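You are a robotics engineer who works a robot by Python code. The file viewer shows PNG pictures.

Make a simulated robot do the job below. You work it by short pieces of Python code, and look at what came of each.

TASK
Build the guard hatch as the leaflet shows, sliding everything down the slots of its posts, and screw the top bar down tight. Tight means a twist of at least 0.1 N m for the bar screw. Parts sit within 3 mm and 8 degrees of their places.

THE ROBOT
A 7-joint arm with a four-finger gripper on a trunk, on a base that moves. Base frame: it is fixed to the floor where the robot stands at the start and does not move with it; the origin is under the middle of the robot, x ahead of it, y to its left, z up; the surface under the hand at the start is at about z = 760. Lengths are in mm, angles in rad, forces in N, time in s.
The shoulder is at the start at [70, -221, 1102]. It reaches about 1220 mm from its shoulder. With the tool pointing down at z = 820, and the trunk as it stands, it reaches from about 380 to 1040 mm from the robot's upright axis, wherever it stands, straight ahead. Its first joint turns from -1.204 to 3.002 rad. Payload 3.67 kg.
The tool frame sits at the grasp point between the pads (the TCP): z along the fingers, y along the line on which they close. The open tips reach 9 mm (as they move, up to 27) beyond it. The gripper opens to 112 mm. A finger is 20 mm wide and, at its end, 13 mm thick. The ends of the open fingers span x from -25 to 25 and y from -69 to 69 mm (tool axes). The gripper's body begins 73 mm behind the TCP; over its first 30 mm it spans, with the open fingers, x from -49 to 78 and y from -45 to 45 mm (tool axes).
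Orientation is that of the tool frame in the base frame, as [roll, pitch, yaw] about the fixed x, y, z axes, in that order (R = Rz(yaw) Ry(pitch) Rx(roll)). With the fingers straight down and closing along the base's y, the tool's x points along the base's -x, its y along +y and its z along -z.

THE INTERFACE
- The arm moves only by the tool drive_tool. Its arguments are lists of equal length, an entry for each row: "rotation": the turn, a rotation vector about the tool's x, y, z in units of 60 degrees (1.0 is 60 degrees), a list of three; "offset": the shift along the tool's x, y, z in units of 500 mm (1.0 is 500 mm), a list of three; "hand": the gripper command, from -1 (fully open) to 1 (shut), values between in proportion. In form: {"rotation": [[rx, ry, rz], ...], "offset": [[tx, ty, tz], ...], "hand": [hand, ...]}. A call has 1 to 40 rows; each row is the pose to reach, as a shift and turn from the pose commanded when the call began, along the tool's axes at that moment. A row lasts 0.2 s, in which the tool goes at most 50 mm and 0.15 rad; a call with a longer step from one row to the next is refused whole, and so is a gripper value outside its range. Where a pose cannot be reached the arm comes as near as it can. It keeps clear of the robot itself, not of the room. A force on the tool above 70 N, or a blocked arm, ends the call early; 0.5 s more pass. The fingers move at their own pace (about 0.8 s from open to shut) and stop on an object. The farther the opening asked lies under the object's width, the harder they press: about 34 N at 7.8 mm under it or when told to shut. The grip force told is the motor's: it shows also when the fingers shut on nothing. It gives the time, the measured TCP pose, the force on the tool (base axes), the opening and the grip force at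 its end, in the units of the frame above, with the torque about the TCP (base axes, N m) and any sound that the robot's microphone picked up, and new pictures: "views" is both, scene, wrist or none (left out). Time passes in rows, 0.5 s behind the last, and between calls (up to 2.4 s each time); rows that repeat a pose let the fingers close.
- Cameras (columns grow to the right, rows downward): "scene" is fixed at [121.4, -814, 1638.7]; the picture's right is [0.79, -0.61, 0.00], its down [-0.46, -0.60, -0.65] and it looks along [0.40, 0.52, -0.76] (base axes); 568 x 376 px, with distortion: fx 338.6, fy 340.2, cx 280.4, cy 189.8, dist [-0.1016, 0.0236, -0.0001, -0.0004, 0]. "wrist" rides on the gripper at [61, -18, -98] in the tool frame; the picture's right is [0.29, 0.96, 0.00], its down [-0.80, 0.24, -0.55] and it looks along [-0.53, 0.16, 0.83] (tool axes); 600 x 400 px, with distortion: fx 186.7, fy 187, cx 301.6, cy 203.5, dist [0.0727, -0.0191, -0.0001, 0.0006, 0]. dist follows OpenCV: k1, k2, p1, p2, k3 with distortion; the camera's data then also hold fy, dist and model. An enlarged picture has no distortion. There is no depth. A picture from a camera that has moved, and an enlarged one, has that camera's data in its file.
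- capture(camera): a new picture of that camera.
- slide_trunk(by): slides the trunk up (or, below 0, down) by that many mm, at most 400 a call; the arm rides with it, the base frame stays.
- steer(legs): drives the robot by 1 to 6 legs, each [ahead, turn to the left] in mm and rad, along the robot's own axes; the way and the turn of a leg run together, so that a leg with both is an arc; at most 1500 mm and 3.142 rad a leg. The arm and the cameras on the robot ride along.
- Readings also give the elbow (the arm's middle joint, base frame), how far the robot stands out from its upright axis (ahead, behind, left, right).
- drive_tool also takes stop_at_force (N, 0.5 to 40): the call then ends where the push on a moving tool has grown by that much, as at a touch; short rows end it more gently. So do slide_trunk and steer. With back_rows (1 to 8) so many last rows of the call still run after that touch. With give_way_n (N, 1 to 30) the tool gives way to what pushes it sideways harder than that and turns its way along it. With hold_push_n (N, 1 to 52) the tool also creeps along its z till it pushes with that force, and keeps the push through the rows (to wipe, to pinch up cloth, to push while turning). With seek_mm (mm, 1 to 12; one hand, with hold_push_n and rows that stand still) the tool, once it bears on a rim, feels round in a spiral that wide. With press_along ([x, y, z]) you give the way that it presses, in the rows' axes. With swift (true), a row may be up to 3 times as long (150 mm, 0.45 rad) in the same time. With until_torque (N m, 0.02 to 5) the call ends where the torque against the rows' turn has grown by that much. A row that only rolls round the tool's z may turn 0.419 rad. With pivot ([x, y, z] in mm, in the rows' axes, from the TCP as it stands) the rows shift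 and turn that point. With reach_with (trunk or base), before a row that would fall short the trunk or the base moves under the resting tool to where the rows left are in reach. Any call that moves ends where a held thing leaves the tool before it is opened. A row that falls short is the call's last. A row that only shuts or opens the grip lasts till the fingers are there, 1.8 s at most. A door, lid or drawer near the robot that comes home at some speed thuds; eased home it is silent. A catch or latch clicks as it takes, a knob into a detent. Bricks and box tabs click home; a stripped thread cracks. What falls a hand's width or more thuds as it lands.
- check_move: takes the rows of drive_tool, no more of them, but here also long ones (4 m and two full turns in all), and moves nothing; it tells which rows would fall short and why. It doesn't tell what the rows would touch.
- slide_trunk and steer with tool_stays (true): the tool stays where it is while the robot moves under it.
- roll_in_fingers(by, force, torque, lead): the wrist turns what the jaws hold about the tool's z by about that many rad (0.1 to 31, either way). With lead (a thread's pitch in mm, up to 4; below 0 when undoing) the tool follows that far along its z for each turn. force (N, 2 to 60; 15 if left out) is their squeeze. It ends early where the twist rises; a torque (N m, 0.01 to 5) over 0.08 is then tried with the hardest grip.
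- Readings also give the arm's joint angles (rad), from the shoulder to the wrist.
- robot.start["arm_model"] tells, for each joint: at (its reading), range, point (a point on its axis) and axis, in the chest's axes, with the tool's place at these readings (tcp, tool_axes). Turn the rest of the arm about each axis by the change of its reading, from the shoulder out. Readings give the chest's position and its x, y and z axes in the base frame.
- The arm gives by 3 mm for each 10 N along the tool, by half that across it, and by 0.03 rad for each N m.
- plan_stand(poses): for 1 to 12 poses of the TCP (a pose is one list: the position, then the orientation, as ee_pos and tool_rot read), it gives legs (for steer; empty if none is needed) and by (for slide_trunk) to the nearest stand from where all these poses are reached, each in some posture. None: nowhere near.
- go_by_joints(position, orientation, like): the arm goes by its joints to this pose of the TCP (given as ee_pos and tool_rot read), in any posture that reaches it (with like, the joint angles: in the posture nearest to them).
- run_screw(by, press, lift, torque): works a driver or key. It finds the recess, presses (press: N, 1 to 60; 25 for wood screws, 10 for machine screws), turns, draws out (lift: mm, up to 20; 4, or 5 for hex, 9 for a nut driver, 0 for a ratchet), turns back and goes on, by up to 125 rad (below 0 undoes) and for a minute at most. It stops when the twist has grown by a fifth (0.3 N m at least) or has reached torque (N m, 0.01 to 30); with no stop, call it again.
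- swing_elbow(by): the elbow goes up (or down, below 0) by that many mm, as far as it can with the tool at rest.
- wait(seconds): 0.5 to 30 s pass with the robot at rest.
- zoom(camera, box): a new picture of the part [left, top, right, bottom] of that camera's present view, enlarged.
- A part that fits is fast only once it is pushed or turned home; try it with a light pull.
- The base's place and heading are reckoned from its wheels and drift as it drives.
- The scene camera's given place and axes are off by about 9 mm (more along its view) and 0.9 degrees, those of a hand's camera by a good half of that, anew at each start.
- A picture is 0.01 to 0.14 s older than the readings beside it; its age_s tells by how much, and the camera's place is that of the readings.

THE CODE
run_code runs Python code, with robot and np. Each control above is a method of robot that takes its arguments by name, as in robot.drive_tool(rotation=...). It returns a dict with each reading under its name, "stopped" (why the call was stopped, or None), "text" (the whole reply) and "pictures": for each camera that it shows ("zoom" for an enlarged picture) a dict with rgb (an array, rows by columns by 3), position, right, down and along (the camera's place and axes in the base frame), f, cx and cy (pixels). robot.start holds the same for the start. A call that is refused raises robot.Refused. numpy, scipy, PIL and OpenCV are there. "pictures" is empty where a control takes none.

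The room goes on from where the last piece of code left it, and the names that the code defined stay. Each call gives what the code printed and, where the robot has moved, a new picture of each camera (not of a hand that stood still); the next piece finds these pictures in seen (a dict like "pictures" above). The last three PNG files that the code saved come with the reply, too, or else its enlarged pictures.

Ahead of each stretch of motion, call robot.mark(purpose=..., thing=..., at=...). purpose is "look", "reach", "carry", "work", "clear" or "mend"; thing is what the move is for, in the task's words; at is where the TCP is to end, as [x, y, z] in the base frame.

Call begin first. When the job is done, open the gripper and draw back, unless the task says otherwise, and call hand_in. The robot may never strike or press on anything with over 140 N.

Request:
begin()

```text
The code runs in /workdir/runs/start0.
clock: 0.0
ee_pos: [603.6, -419.1, 1201.5]
tool_rot: [-3.139, 0.003, 3.141]
ft_force: [-0.4, 0.2, 0.4]
moment: [0.02, -0.01, 0.01]
width: 112.0
grasp_force: 0.0
joint angles: [2.96, 0.002, -0.4, 1.874, 0.079, -1.1, -0.429]
elbow: [196.7, -240.8, 1607.1]
trunk travel left (down, up): [-550.0, 290.0]
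robot x, y, heading: [0.2, 4.0, -0.001]
stands out: [666.0, 280.0, 300.0, 498.0]
chest position: [0.1, -0.4, 1101.5]
chest axes: [[1.0, 0.0, -0.0001], [0.0, 1.0, 0.0004], [0.0001, -0.0004, 1.0]]
at 0 s; pictures: scene, wrist
```

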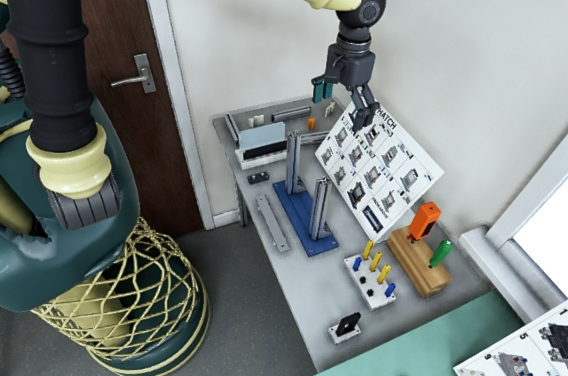

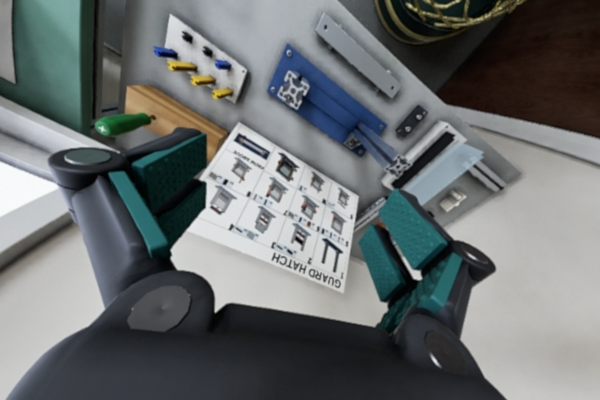

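```python
from PIL import Image
import cv2
print(robot.start.keys())
print(robot.start['arm_model'])
for c,p in robot.start['pictures'].items():
    print(c,{k:v for k,v in p.items() if k!='rgb'})
def Z(cam,box,name):
    r=robot.zoom(camera=cam,box=box)
    p=r['pictures']['zoom']
    Image.fromarray(p['rgb']).save(name+'.png')
    print(name,p['rgb'].shape,{k:v for k,v in p.items() if k!='rgb'})
    return p
a=Z('wrist',[180,115,370,300],'a')
b=Z('scene',[305,90,455,245],'b')
c=Z('scene',[205,90,355,260],'c')
```

```text
dict_keys(['stopped', 'text', 'clock', 'ee_pos', 'tool_rot', 'ft_force', 'moment', 'width', 'grasp_force', 'joint angles', 'elbow', 'trunk travel left (down, up)', 'robot x, y, heading', 'stands out', 'chest position', 'chest axes', 'pictures', 'arm_model'])
{'at': [2.96008, 0.00175, -0.39985, 1.87413, 0.07819, -1.09921, -0.43005], 'range': [[-1.15192, 2.96706], [-0.40143, 2.56563], [-2.56563, 2.56563], [0.03491, 2.51327], [-2.86234, 2.86234], [-2.00713, 2.00713], [-3.00197, 3.00197]], 'point': [[69.9, -135.8, 0.1], [69.9, -221.1, 0.2], [98.0, -221.3, 153.6], [196.8, -236.1, 505.5], [337.5, -297.4, 468.5], [602.1, -418.5, 320.6], [602.2, -418.5, 265.6]], 'axis': [[0.0, -1.0, 0.0004], [0.9836, -0.0001, -0.1805], [0.1805, -0.0014, 0.9836], [0.3831, 0.9211, -0.0689], [0.8107, -0.3711, -0.4529], [-0.4166, -0.9091, -0.0008], [0.0017, 0.0001, -1.0]], 'slides': [False, False, False, False, False, False, False], 'tcp': [602.5, -418.5, 99.1], 'tool_axes': [[-1.0, -0.0003, -0.0017], [-0.0003, 1.0, 0.0001], [0.0017, 0.0001, -1.0]]}
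scene {'position': array([ 121.4, -814. , 1638.7]), 'right': array([ 0.7914, -0.6113,  0.    ]), 'down': array([-0.4632, -0.5997, -0.6525]), 'along': array([ 0.3989,  0.5164, -0.7578]), 'f': 338.6, 'cx': 280.4, 'cy': 189.8, 'fy': 340.2, 'dist': array([-1.016e-01,  2.360e-02, -1.000e-04, -4.000e-04,  0.000e+00]), 'model': 'radial', 'age_s': 0.09}
wrist {'position': array([ 540.6, -439.6, 1299.6]), 'right': array([-2.878e-01,  9.577e-01,  5.000e-04]), 'down': array([0.7974, 0.2394, 0.5539]), 'along': array([ 0.5303,  0.1598, -0.8326]), 'f': 186.7, 'cx': 301.6, 'cy': 203.5, 'fy': 187.0, 'dist': array([ 0.0727, -0.0191, -0.0001,  0.0006,  0.    ]), 'model': 'radial', 'age_s': 0.082}
a (396, 600, 3) {'position': array([ 540.6, -439.6, 1299.6]), 'right': array([-2.878e-01,  9.577e-01,  5.000e-04]), 'down': array([0.7974, 0.2394, 0.5539]), 'along': array([ 0.5303,  0.1598, -0.8326]), 'f': 407.0, 'cx': 355.4, 'cy': 189.3, 'age_s': 0.082}
b (377, 568, 3) {'position': array([ 121.4, -814. , 1638.7]), 'right': array([ 0.7914, -0.6113,  0.    ]), 'down': array([-0.4632, -0.5997, -0.6525]), 'along': array([ 0.3989,  0.5164, -0.7578]), 'f': 799.0, 'cx': 41.1, 'cy': 242.9, 'age_s': 0.09}
c (377, 568, 3) {'position': array([ 121.4, -814. , 1638.7]), 'right': array([ 0.7914, -0.6113,  0.    ]), 'down': array([-0.4632, -0.5997, -0.6525]), 'along': array([ 0.3989,  0.5164, -0.7578]), 'f': 744.5, 'cx': 284.7, 'cy': 221.4, 'age_s': 0.09}
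at 0 s; pictures: a.png, b.png, c.png
```

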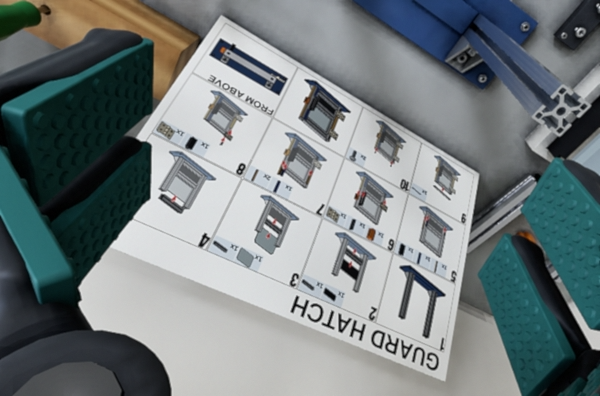

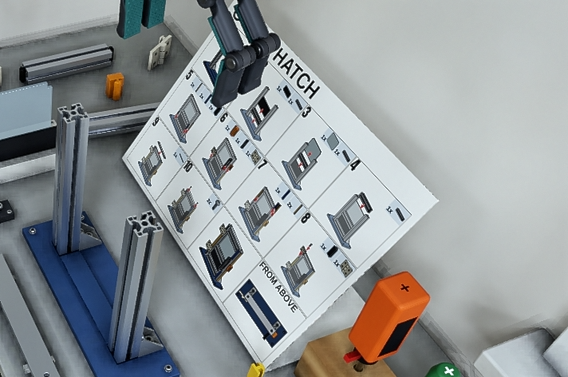

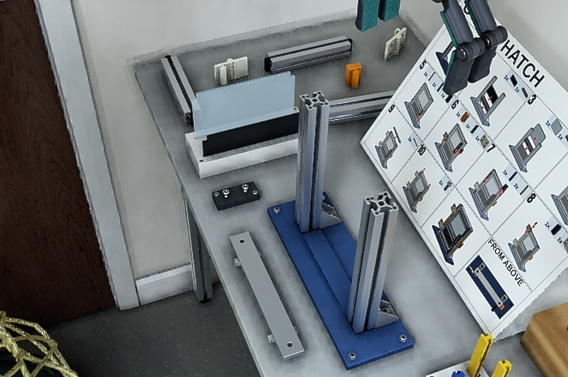

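```python
def cam_of(p):
    return dict(o=np.array(p['position'],float),R=np.array([p['right'],p['down'],p['along']],float),f=p['f'],fy=p.get('fy',p['f']),cx=p['cx'],cy=p['cy'],dist=np.array(p.get('dist',np.zeros(5)),float))
def mosaic(cam,box,S=6):
    # undistorted mosaic, S x
    W,H=(600,400) if cam=='wrist' else (568,376)
    f0=186.7 if cam=='wrist' else 338.6
    tw,th=W/S,H/S
    tiles=[]
    nx=int(np.ceil((box[2]-box[0])/(tw*0.8))); ny=int(np.ceil((box[3]-box[1])/(th*0.8)))
    for j in range(ny):
        for i in range(nx):
            l=min(box[0]+i*tw*0.8,W-tw); t=min(box[1]+j*th*0.8,H-th)
            tiles.append(robot.zoom(camera=cam,box=[int(l),int(t),int(l+tw),int(t+th)])['pictures']['zoom'])
    F=f0*S
    ext=[]
    for p in tiles:
        h,w=p['rgb'].shape[:2]
        ext.append([(0-p['cx'])/p['f'],(0-p['cy'])/p['f'],(w-1-p['cx'])/p['f'],(h-1-p['cy'])/p['f']])
    ext=np.array(ext); x0,y0=ext[:,0].min(),ext[:,1].min(); x1,y1=ext[:,2].max(),ext[:,3].max()
    Wm,Hm=int((x1-x0)*F),int((y1-y0)*F)
    acc=np.zeros((Hm,Wm,3),np.float32); wt=np.zeros((Hm,Wm),np.float32)
    for p in tiles:
        h,w=p['rgb'].shape[:2]
        s=F/p['f']
        M=np.array([[s,0,-p['cx']*s-x0*F],[0,s,-p['cy']*s-y0*F]])
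        yy,xx=np.mgrid[:h,:w]
        ww=(np.minimum(np.minimum(xx,w-1-xx),np.minimum(yy,h-1-yy))).astype(np.float32)**2
        im=cv2.warpAffine(p['rgb'].astype(np.float32),M,(Wm,Hm),flags=cv2.INTER_CUBIC)
        w2=cv2.warpAffine(ww,M,(Wm,Hm))
        acc+=im*w2[...,None]; wt+=w2
    rgb=np.clip(acc/np.maximum(wt,1e-6)[...,None],0,255).astype(np.uint8)
    p=tiles[0]
    return dict(rgb=rgb,position=p['position'],right=p['right'],down=p['down'],along=p['along'],f=F,cx=-x0*F,cy=-y0*F)
def save(p,name):
    Image.fromarray(p['rgb'] if isinstance(p,dict) else p).save(name+'.png')
MW0=mosaic('wrist',[80,0,530,300])
MS0=mosaic('scene',[200,80,480,370])
save(MW0,'mw0'); save(MS0,'ms0')
print(MW0['rgb'].shape,MS0['rgb'].shape)
```

```text
(1924, 2877, 3) (1907, 2082, 3)
at 0 s; pictures: none, as the robot has not moved
```

View /workdir/runs/start0/mw0.png

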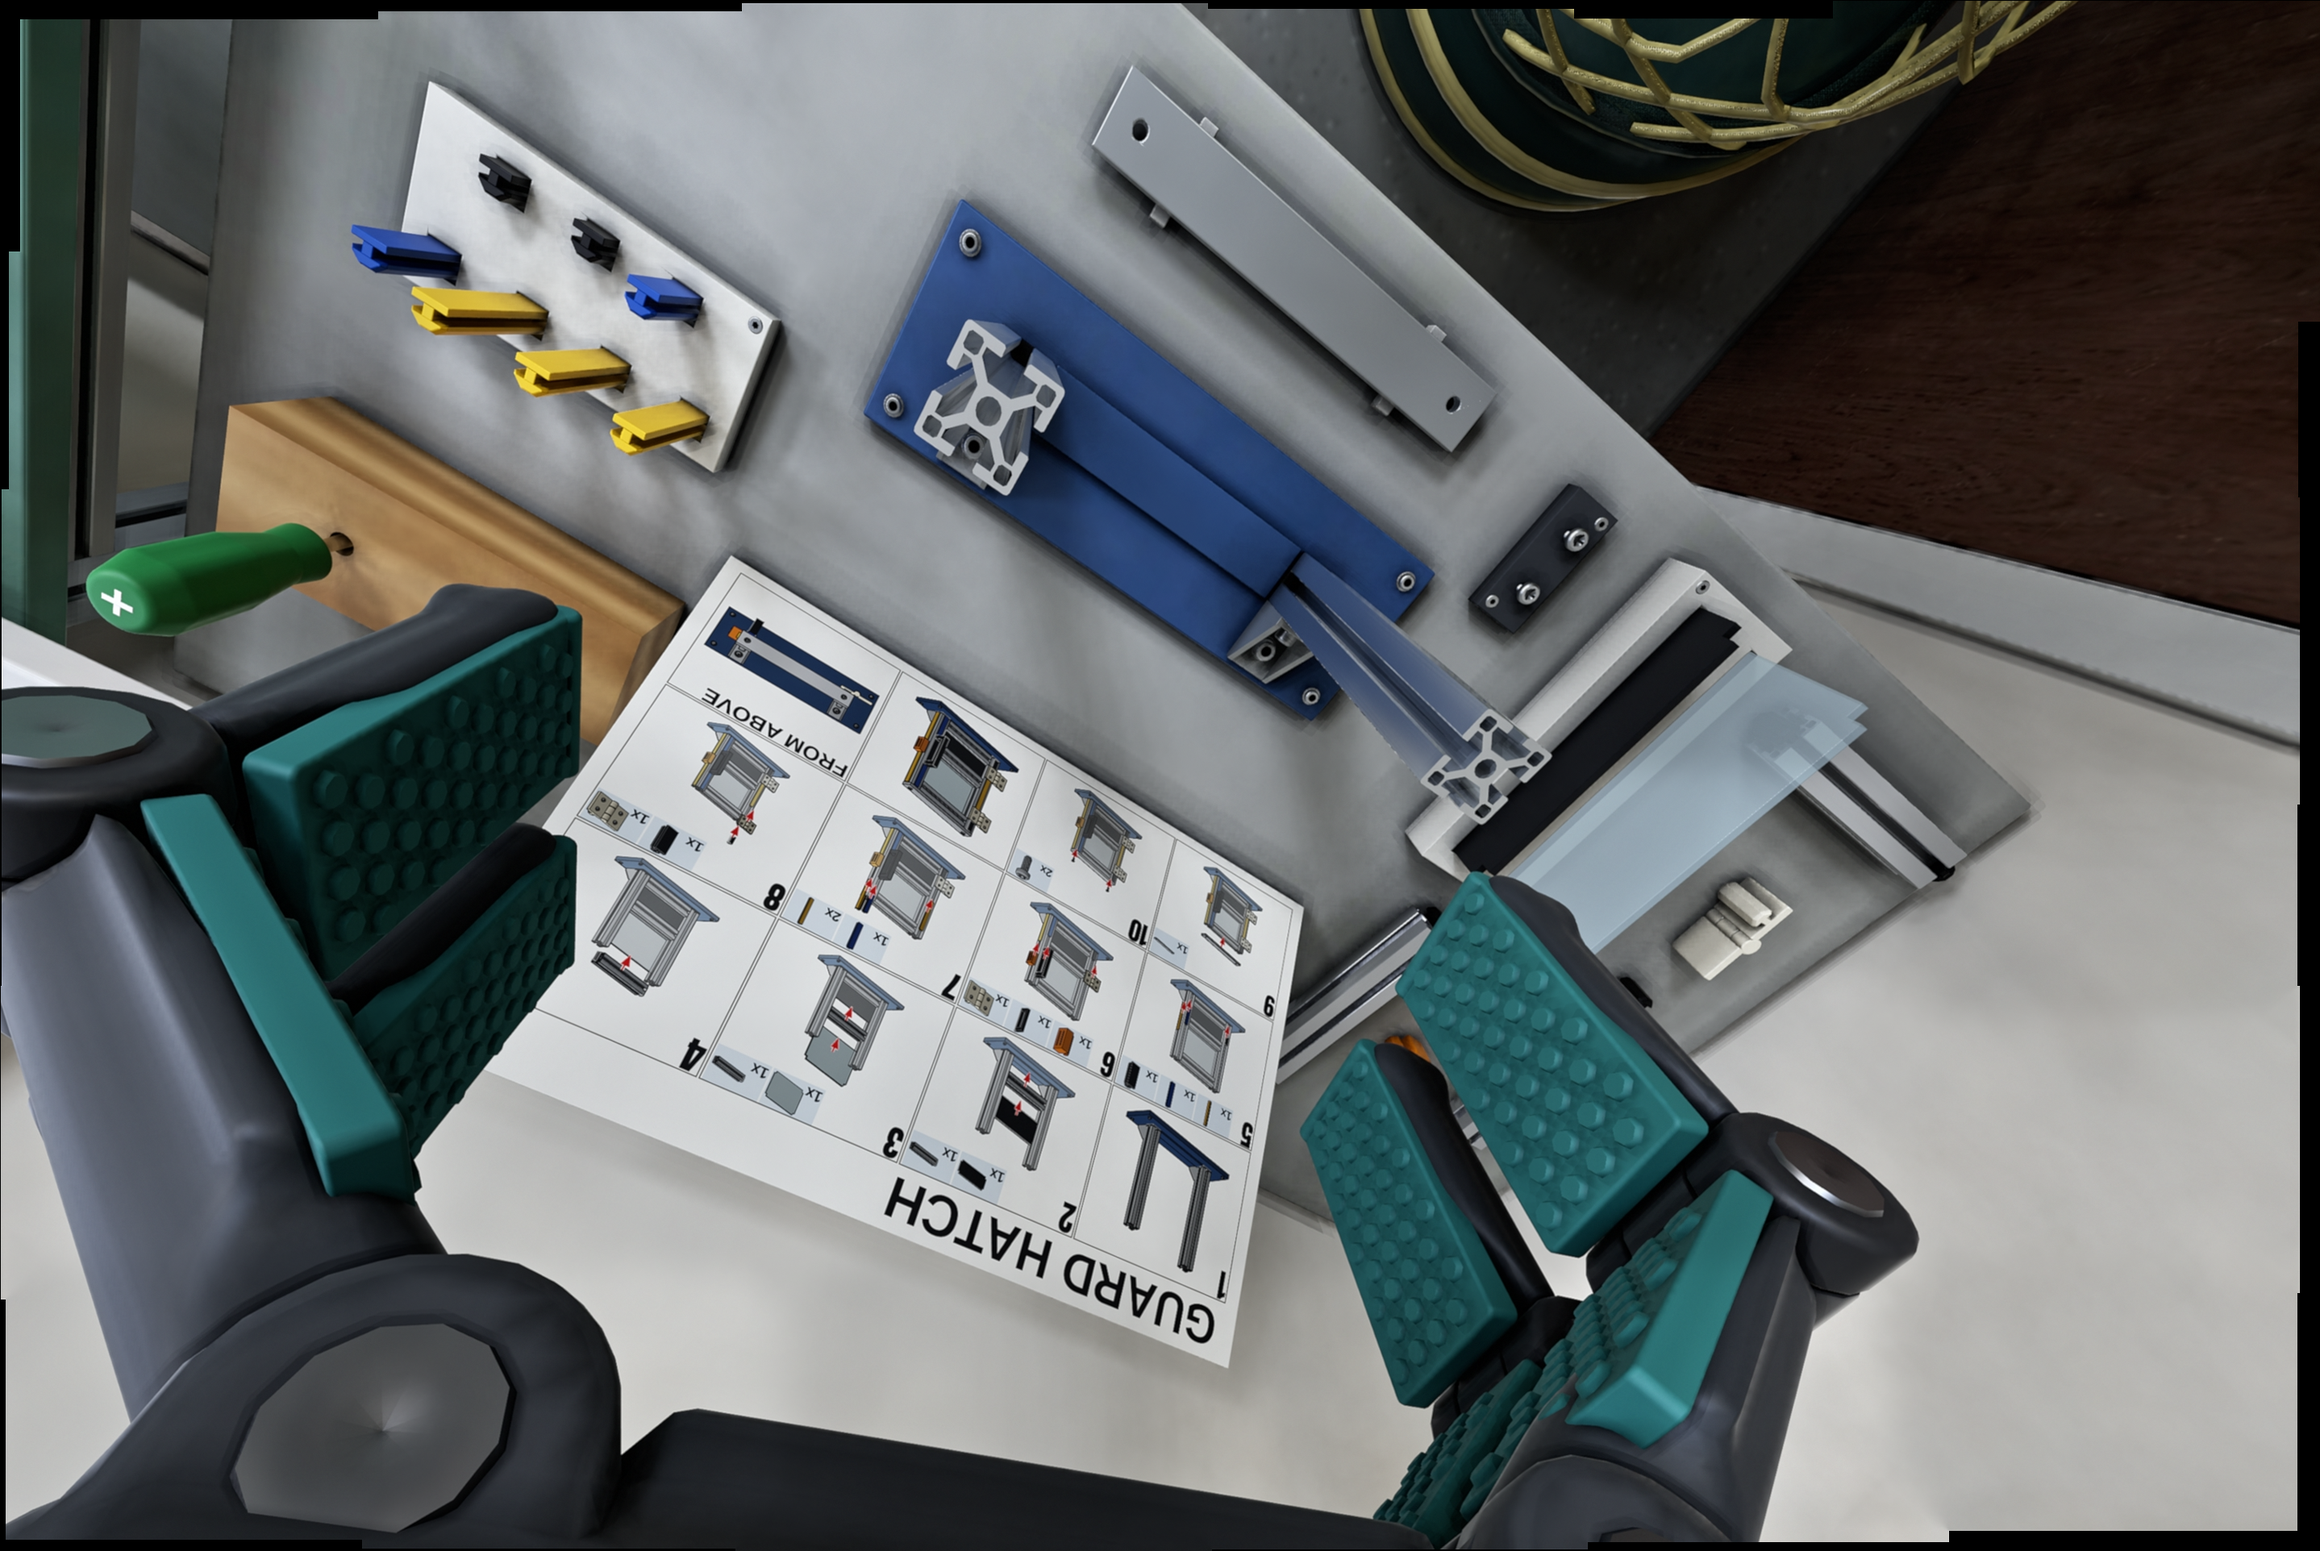

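View /workdir/runs/start0/ms0.png

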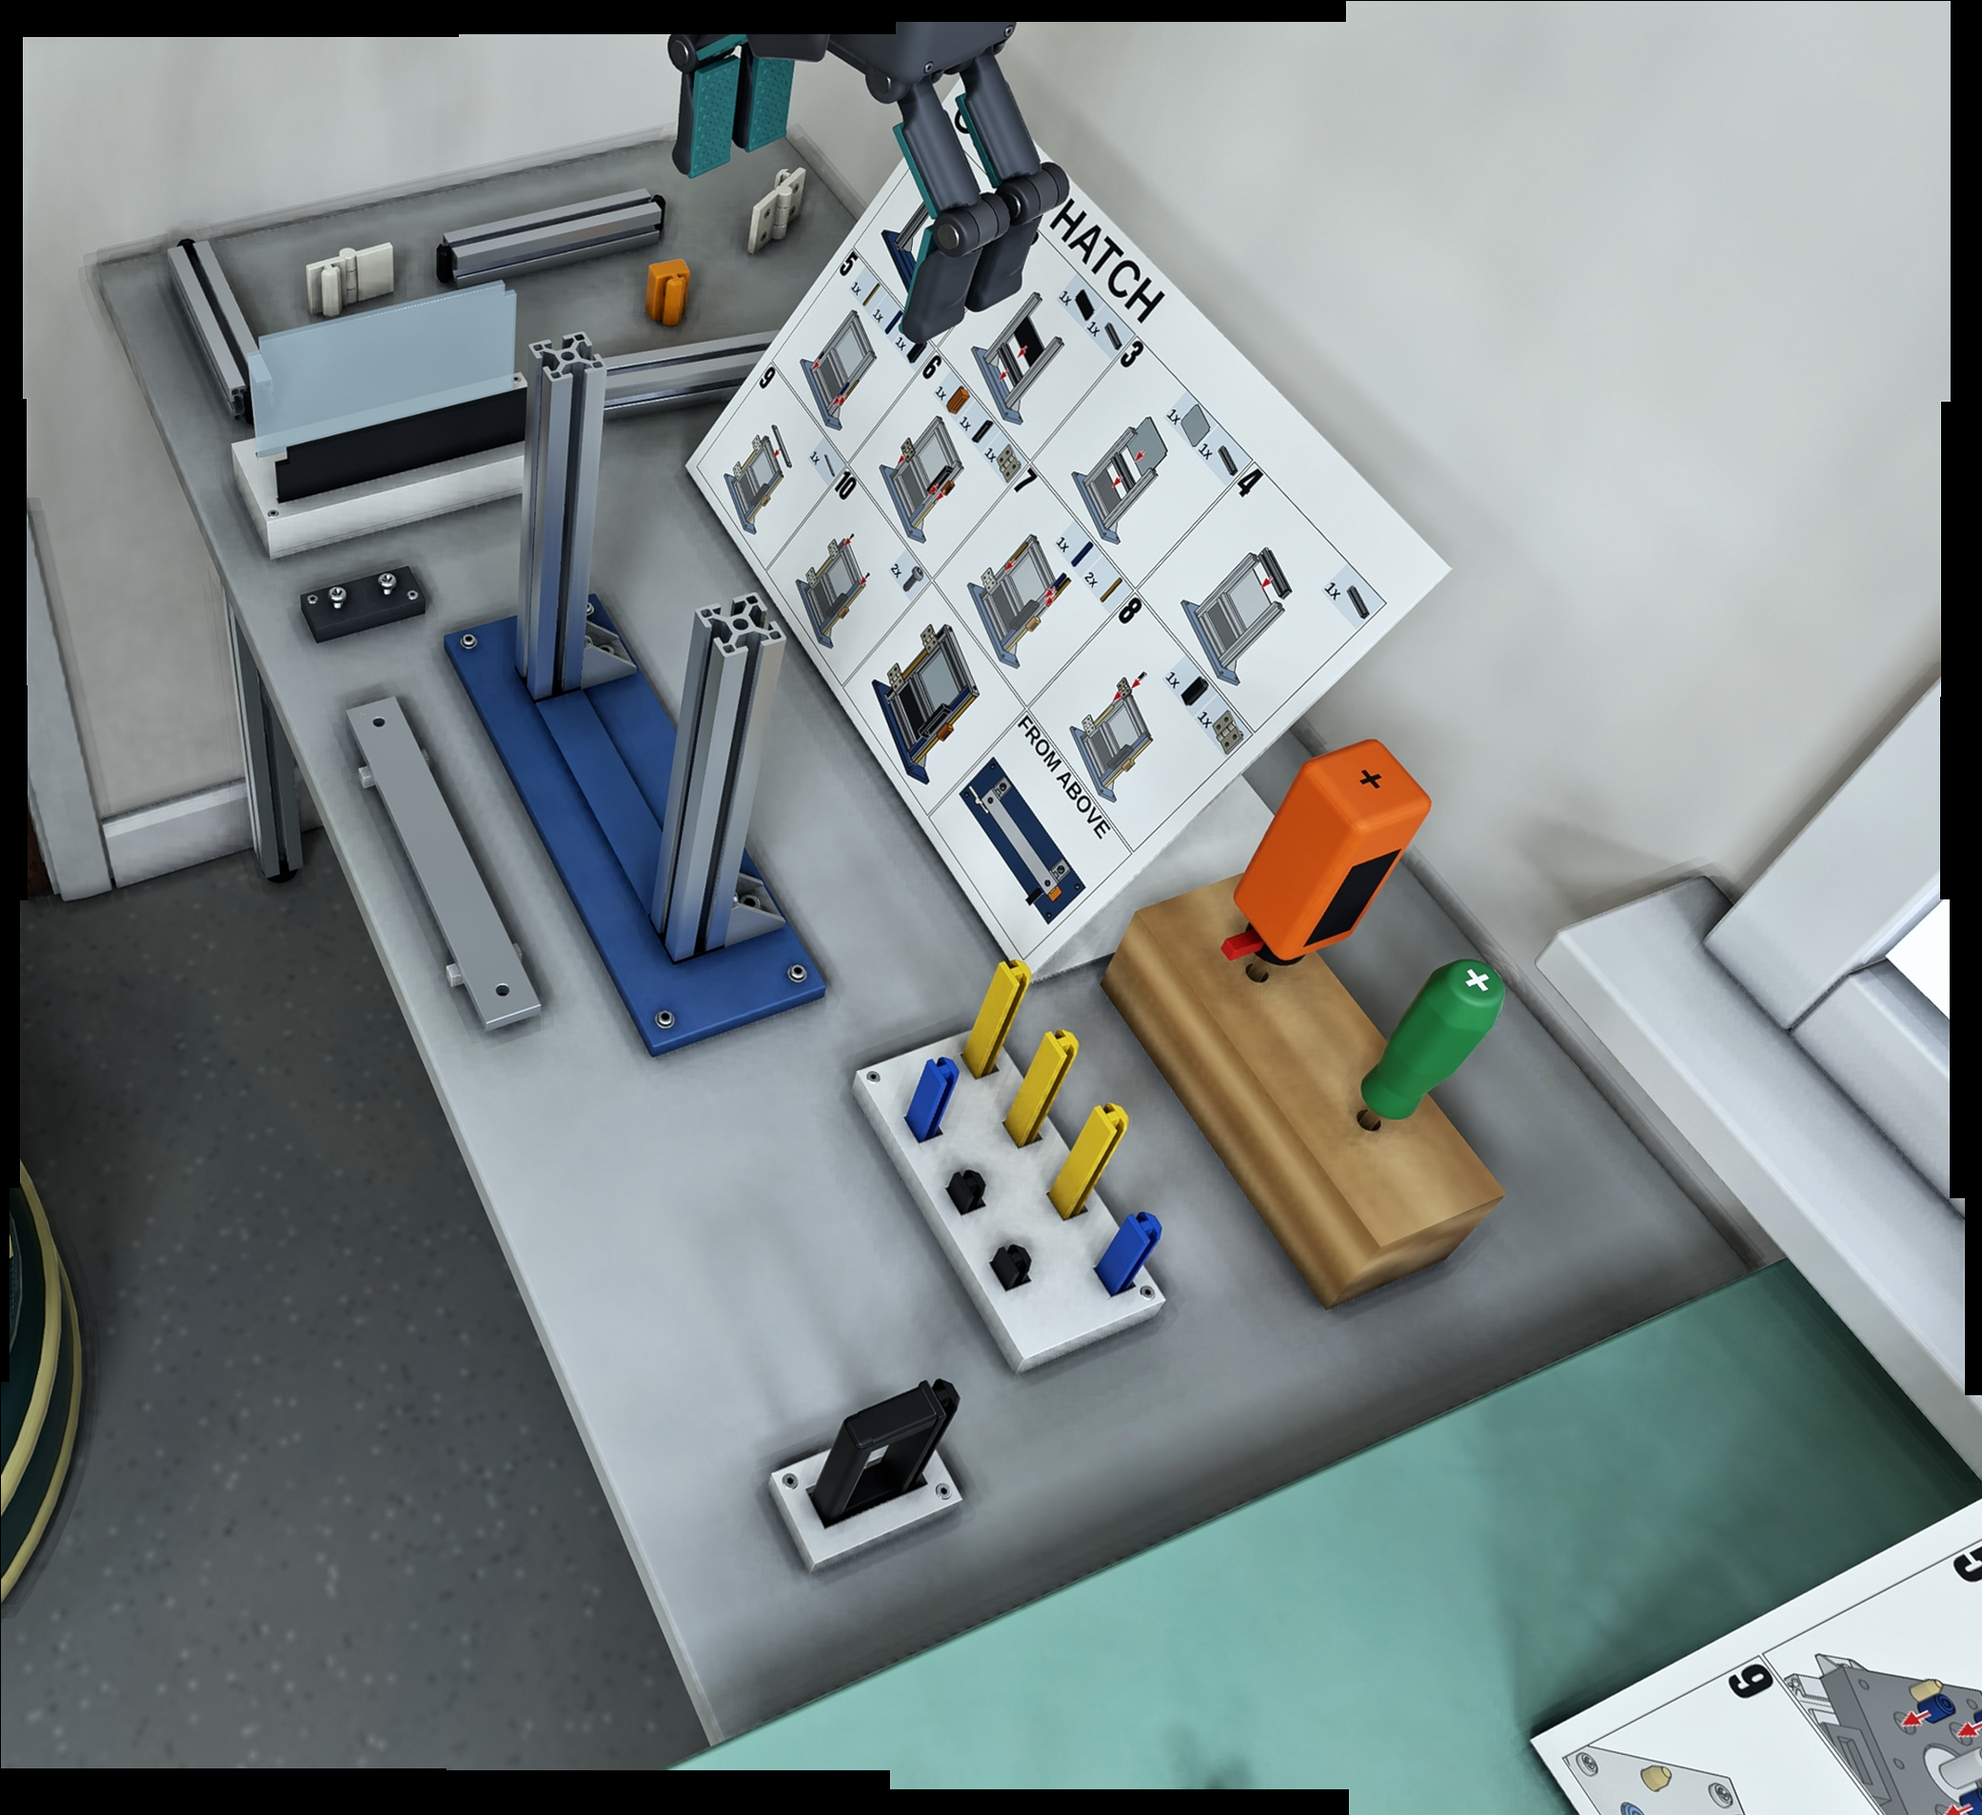

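```python
s=2877/2345
src=np.float32([[1242,1383],[478,1078],[739,562],[1318,917]])*s
dst=np.float32([[0,0],[2200,0],[2200,1800],[0,1800]])
Hm=cv2.getPerspectiveTransform(src,dst)
L1=cv2.warpPerspective(MW0['rgb'],Hm,(2200,1800),flags=cv2.INTER_CUBIC); save(L1,'l1')
s2=2082/2016
src=np.float32([[985,70],[1476,578],[1055,998],[697,474]])*s2
Hm2=cv2.getPerspectiveTransform(src,dst)
L2=cv2.warpPerspective(MS0['rgb'],Hm2,(2200,1800),flags=cv2.INTER_CUBIC); save(L2,'l2')
```

```text
at 0 s; pictures: none, as the robot has not moved
```

View /workdir/runs/start0/l1.png

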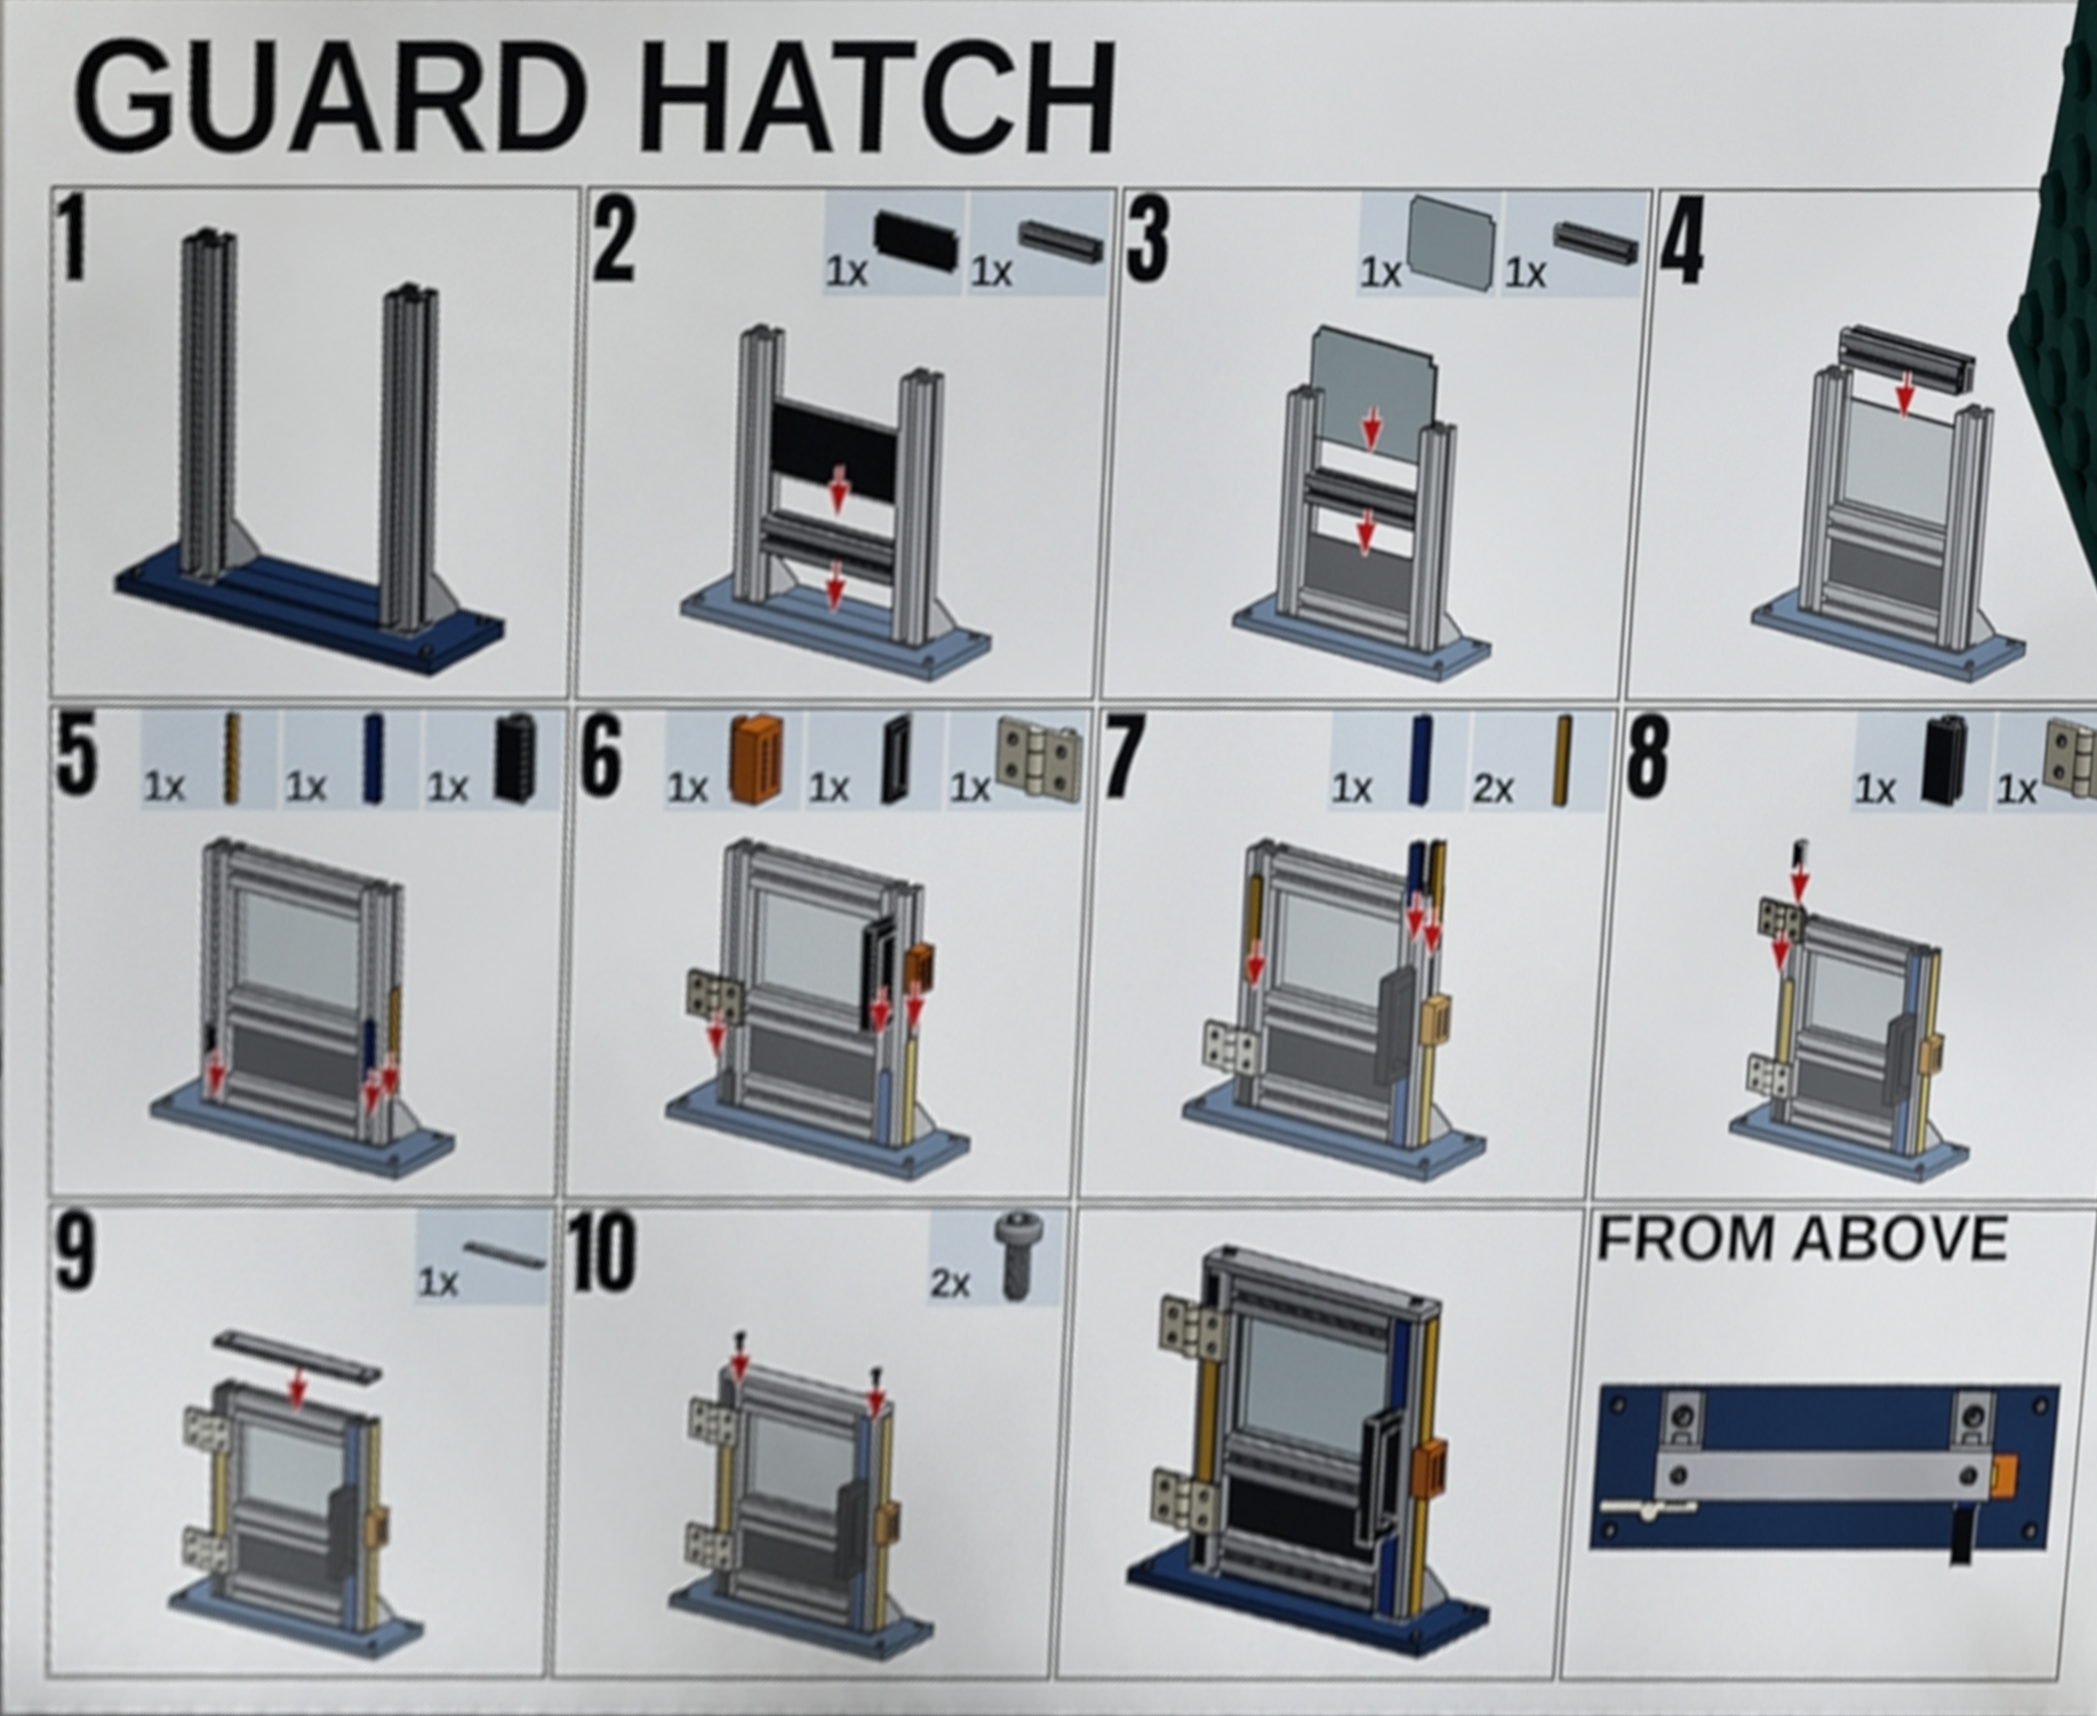

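View /workdir/runs/start0/l2.png

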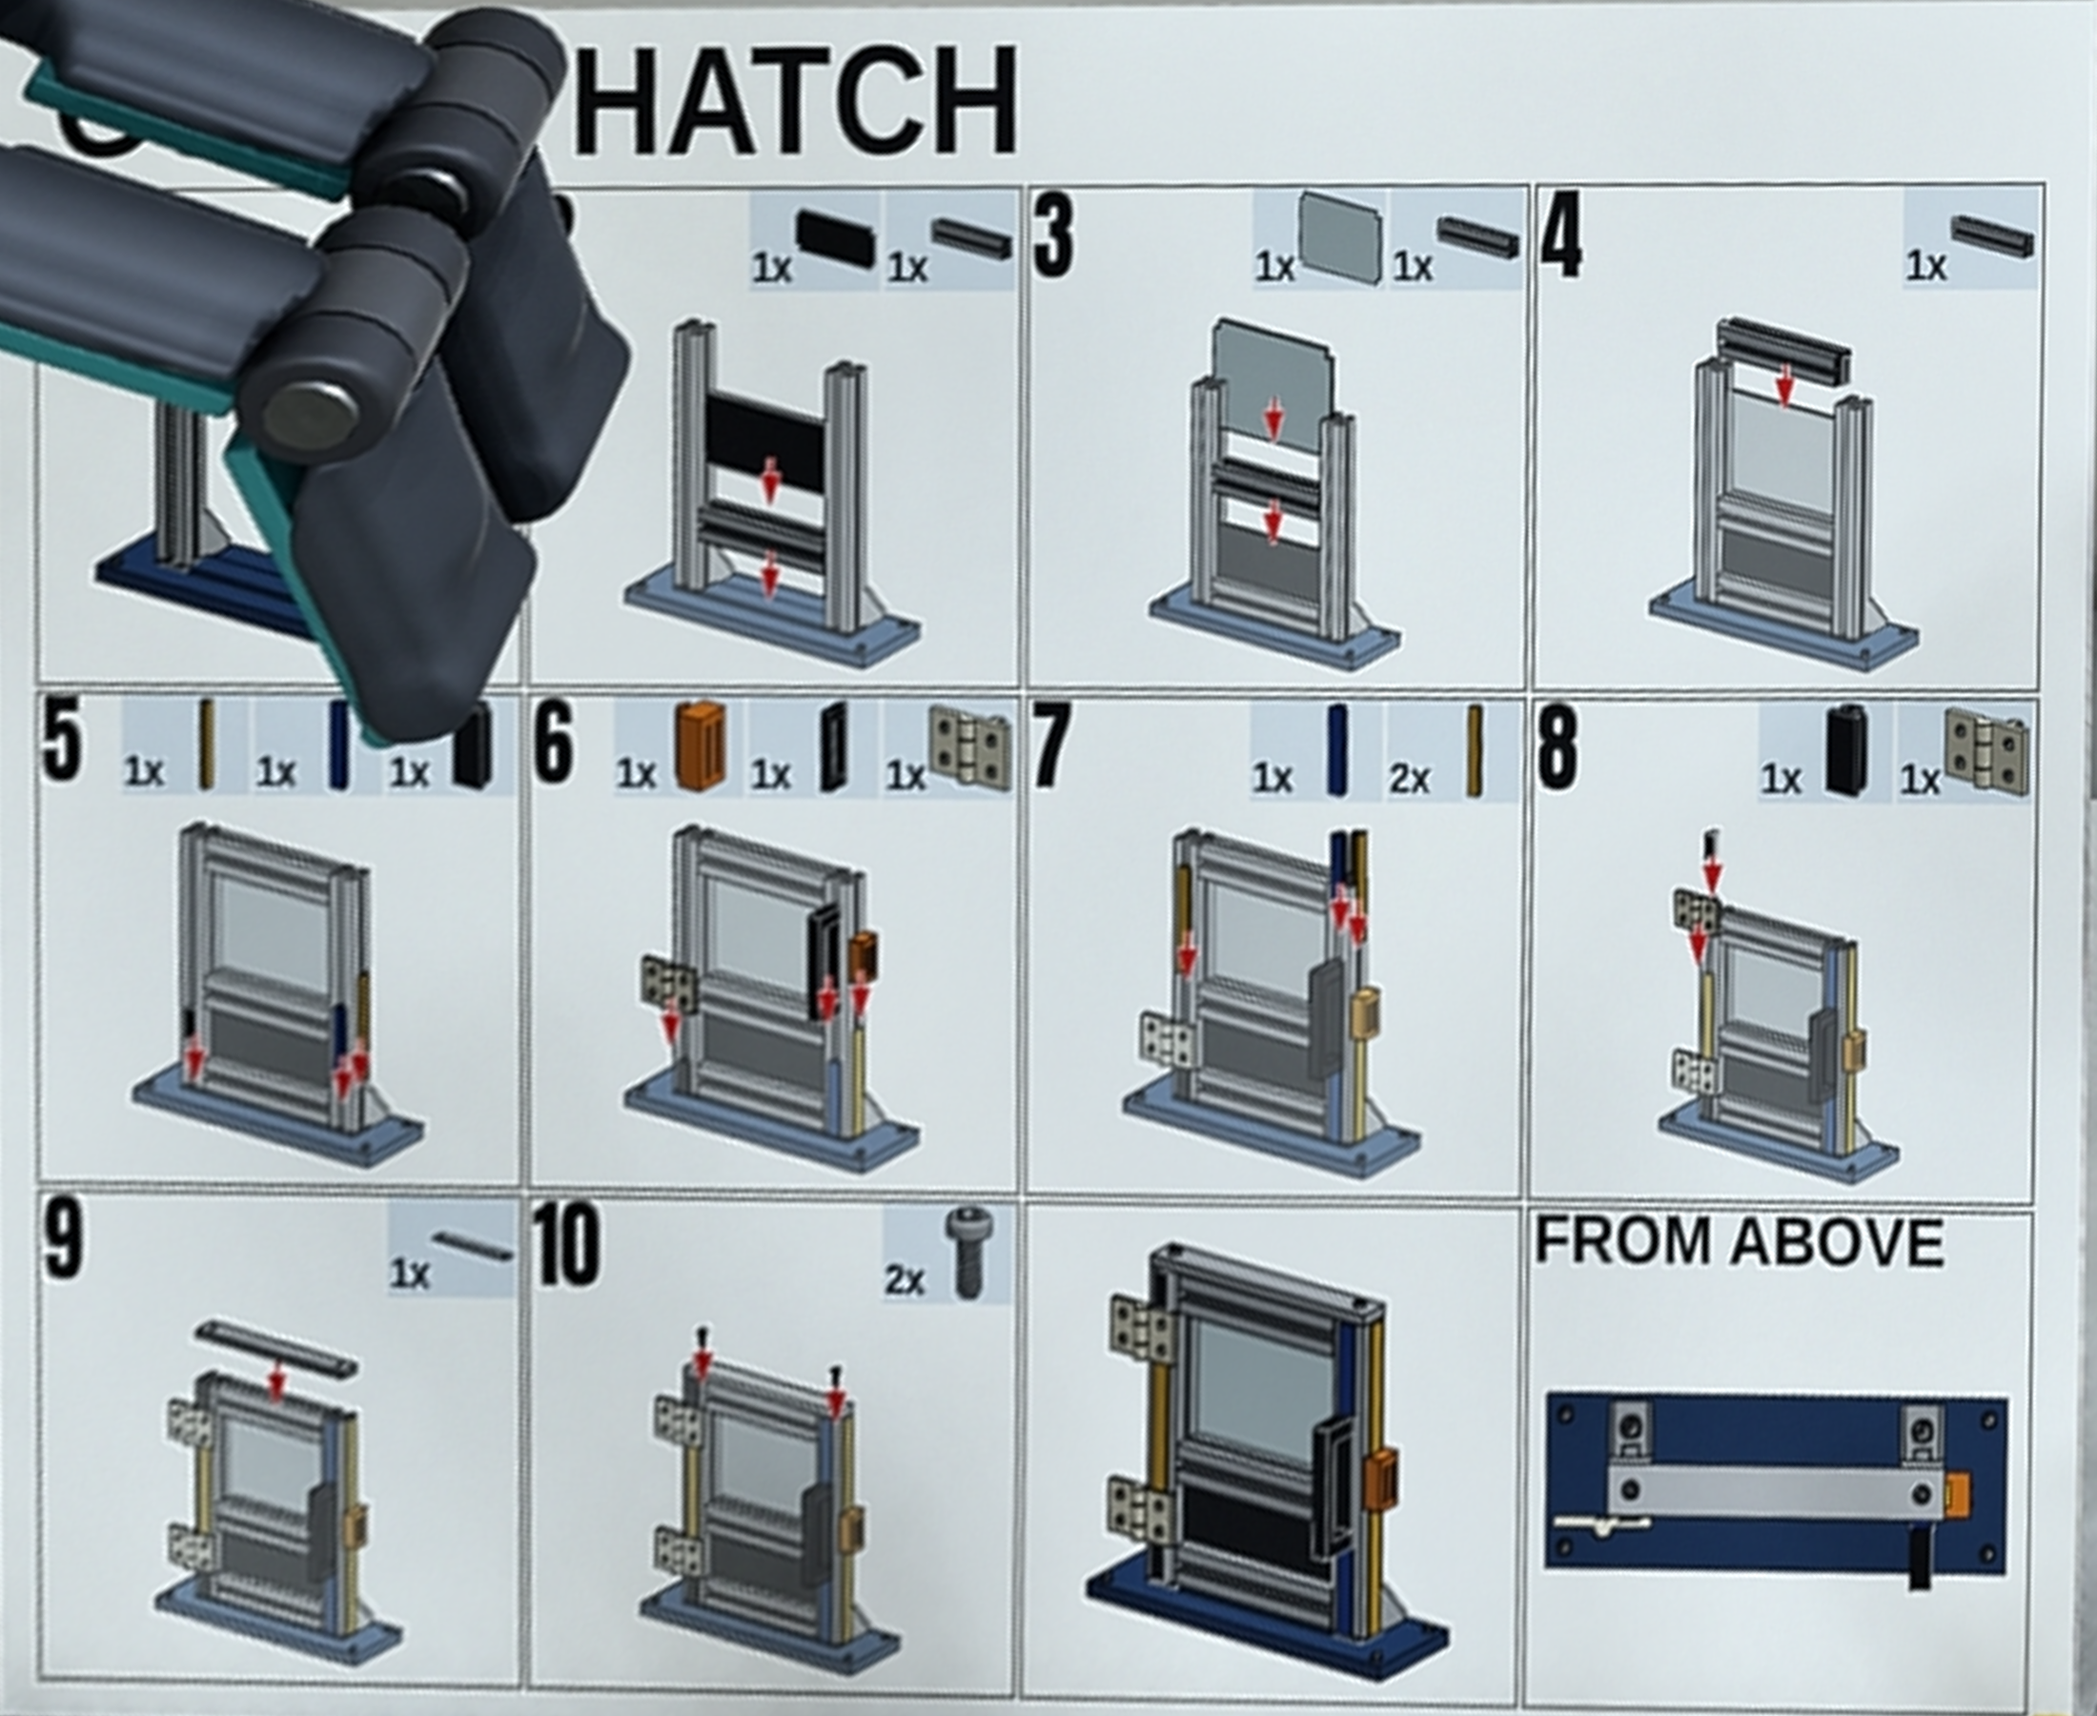

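```python
from scipy.spatial.transform import Rotation as Rot
from scipy.optimize import least_squares
np.set_printoptions(precision=2,suppress=True,linewidth=160)
def RM(p):
    R=np.array([p['right'],p['down'],p['along']],float)
    U,S,Vt=np.linalg.svd(R); return U@Vt
def ray(p,u,v):
    d=RM(p).T@np.array([(u-p['cx'])/p['f'],(v-p['cy'])/p['f'],1.0]); return np.array(p['position'],float),d/np.linalg.norm(d)
def onz(p,u,v,z):
    o,d=ray(p,u,v); return o+d*(z-o[2])/d[2]
def proj(p,X):
    X=np.atleast_2d(X); c=(X-np.array(p['position']))@RM(p).T
    return np.c_[c[:,0]/c[:,2]*p['f']+p['cx'],c[:,1]/c[:,2]*p['f']+p['cy']]
def tri(obs):
    A=np.zeros((3,3));b=np.zeros(3);rs=[]
    for p,u,v in obs:
        o,d=ray(p,u,v); M=np.eye(3)-np.outer(d,d); A+=M; b+=M@o; rs.append((o,M))
    X=np.linalg.solve(A,b); return X,[np.linalg.norm(M@(X-o)) for o,M in rs]
def crop(p,box,name,k=3,grid=50):
    l,t,r,b=[int(x) for x in box]
    im=(p['rgb'] if isinstance(p,dict) else p)[max(t,0):b,max(l,0):r]; l=max(l,0); t=max(t,0)
    im=cv2.resize(im,None,fx=k,fy=k,interpolation=cv2.INTER_CUBIC)
    im=np.ascontiguousarray(im)
    if grid:
        for x in range((l//grid+1)*grid,r,grid):
            X=int((x-l+0.5)*k); cv2.line(im,(X,0),(X,10),(255,0,0),1); cv2.putText(im,str(x),(X-14,22),0,0.4,(255,0,0),1)
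        for y in range((t//grid+1)*grid,b,grid):
            Y=int((y-t+0.5)*k); cv2.line(im,(0,Y),(10,Y),(255,0,0),1); cv2.putText(im,str(y),(12,Y+4),0,0.4,(255,0,0),1)
    save(im,name); return im
pairs={'postR':((999,411),(755,634)),'postL':((1502,775),(577,361)),
'bFR':((980,244),(676,1036)),'bBR':((903,409),(811,990)),'bFL':((1421,587),(477,652)),'bBL':((1325,704),(599,619)),
'holeR':((1153,131),(511,1008)),'holeL':((1468,408),(385,735)),
'scr1':((1594,546),(343,606)),'scr2':((1544,600),(394,591)),
'green':((118,608),(1502,997)),'ghole':((343,549),(1392,1139)),'rackscr':((764,328),(888,1096)),'prack':((1720,594),(277,522)),
'leafBR':((739,562),(1055,998)),'leafBL':((1318,917),(697,474)),'tabcorner':((2052,820),(100,272))}
for k,(w,sn) in pairs.items():
    X,e=tri([(MW0,w[0]*s,w[1]*s),(MS0,sn[0]*s2,sn[1]*s2)]); print(k,X,np.array(e))
crop(MS0,[150,150,900,620],'a',2.5)
```

```text
postR [ 553.5  -441.69 1020.87] [5.58 5.58]
postL [ 609.44 -251.48 1011.73] [4.7 4.7]
bFR [ 507.08 -471.33  778.07] [6.87 6.87]
bBR [ 580.04 -491.91  777.22] [6.6 6.6]
bFL [ 583.54 -203.05  773.03] [5.25 5.25]
bBL [ 658.03 -224.67  772.18] [4.4 4.4]
holeR [ 449.58 -409.97  780.75] [6.49 6.49]
holeL [ 501.85 -225.19  777.94] [5.61 5.61]
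scr1 [ 539.25 -127.36  776.8 ] [4.51 4.51]
scr2 [ 570.45 -136.95  777.53] [4.95 4.95]
green [ 704.8  -729.33  957.67] [6.08 6.08]
ghole [ 706.07 -727.93  833.14] [6.8 6.8]
rackscr [ 566.   -560.24  782.25] [6.87 6.87]
prack [540.79 -55.   788.82] [4.6 4.6]
leafBR [ 678.86 -565.87  767.82] [3.42 3.42]
leafBL [ 798.   -156.42  759.81] [4.62 4.62]
tabcorner [597.99 272.71 753.92] [1.7 1.7]
at 0 s; pictures: a.png
```

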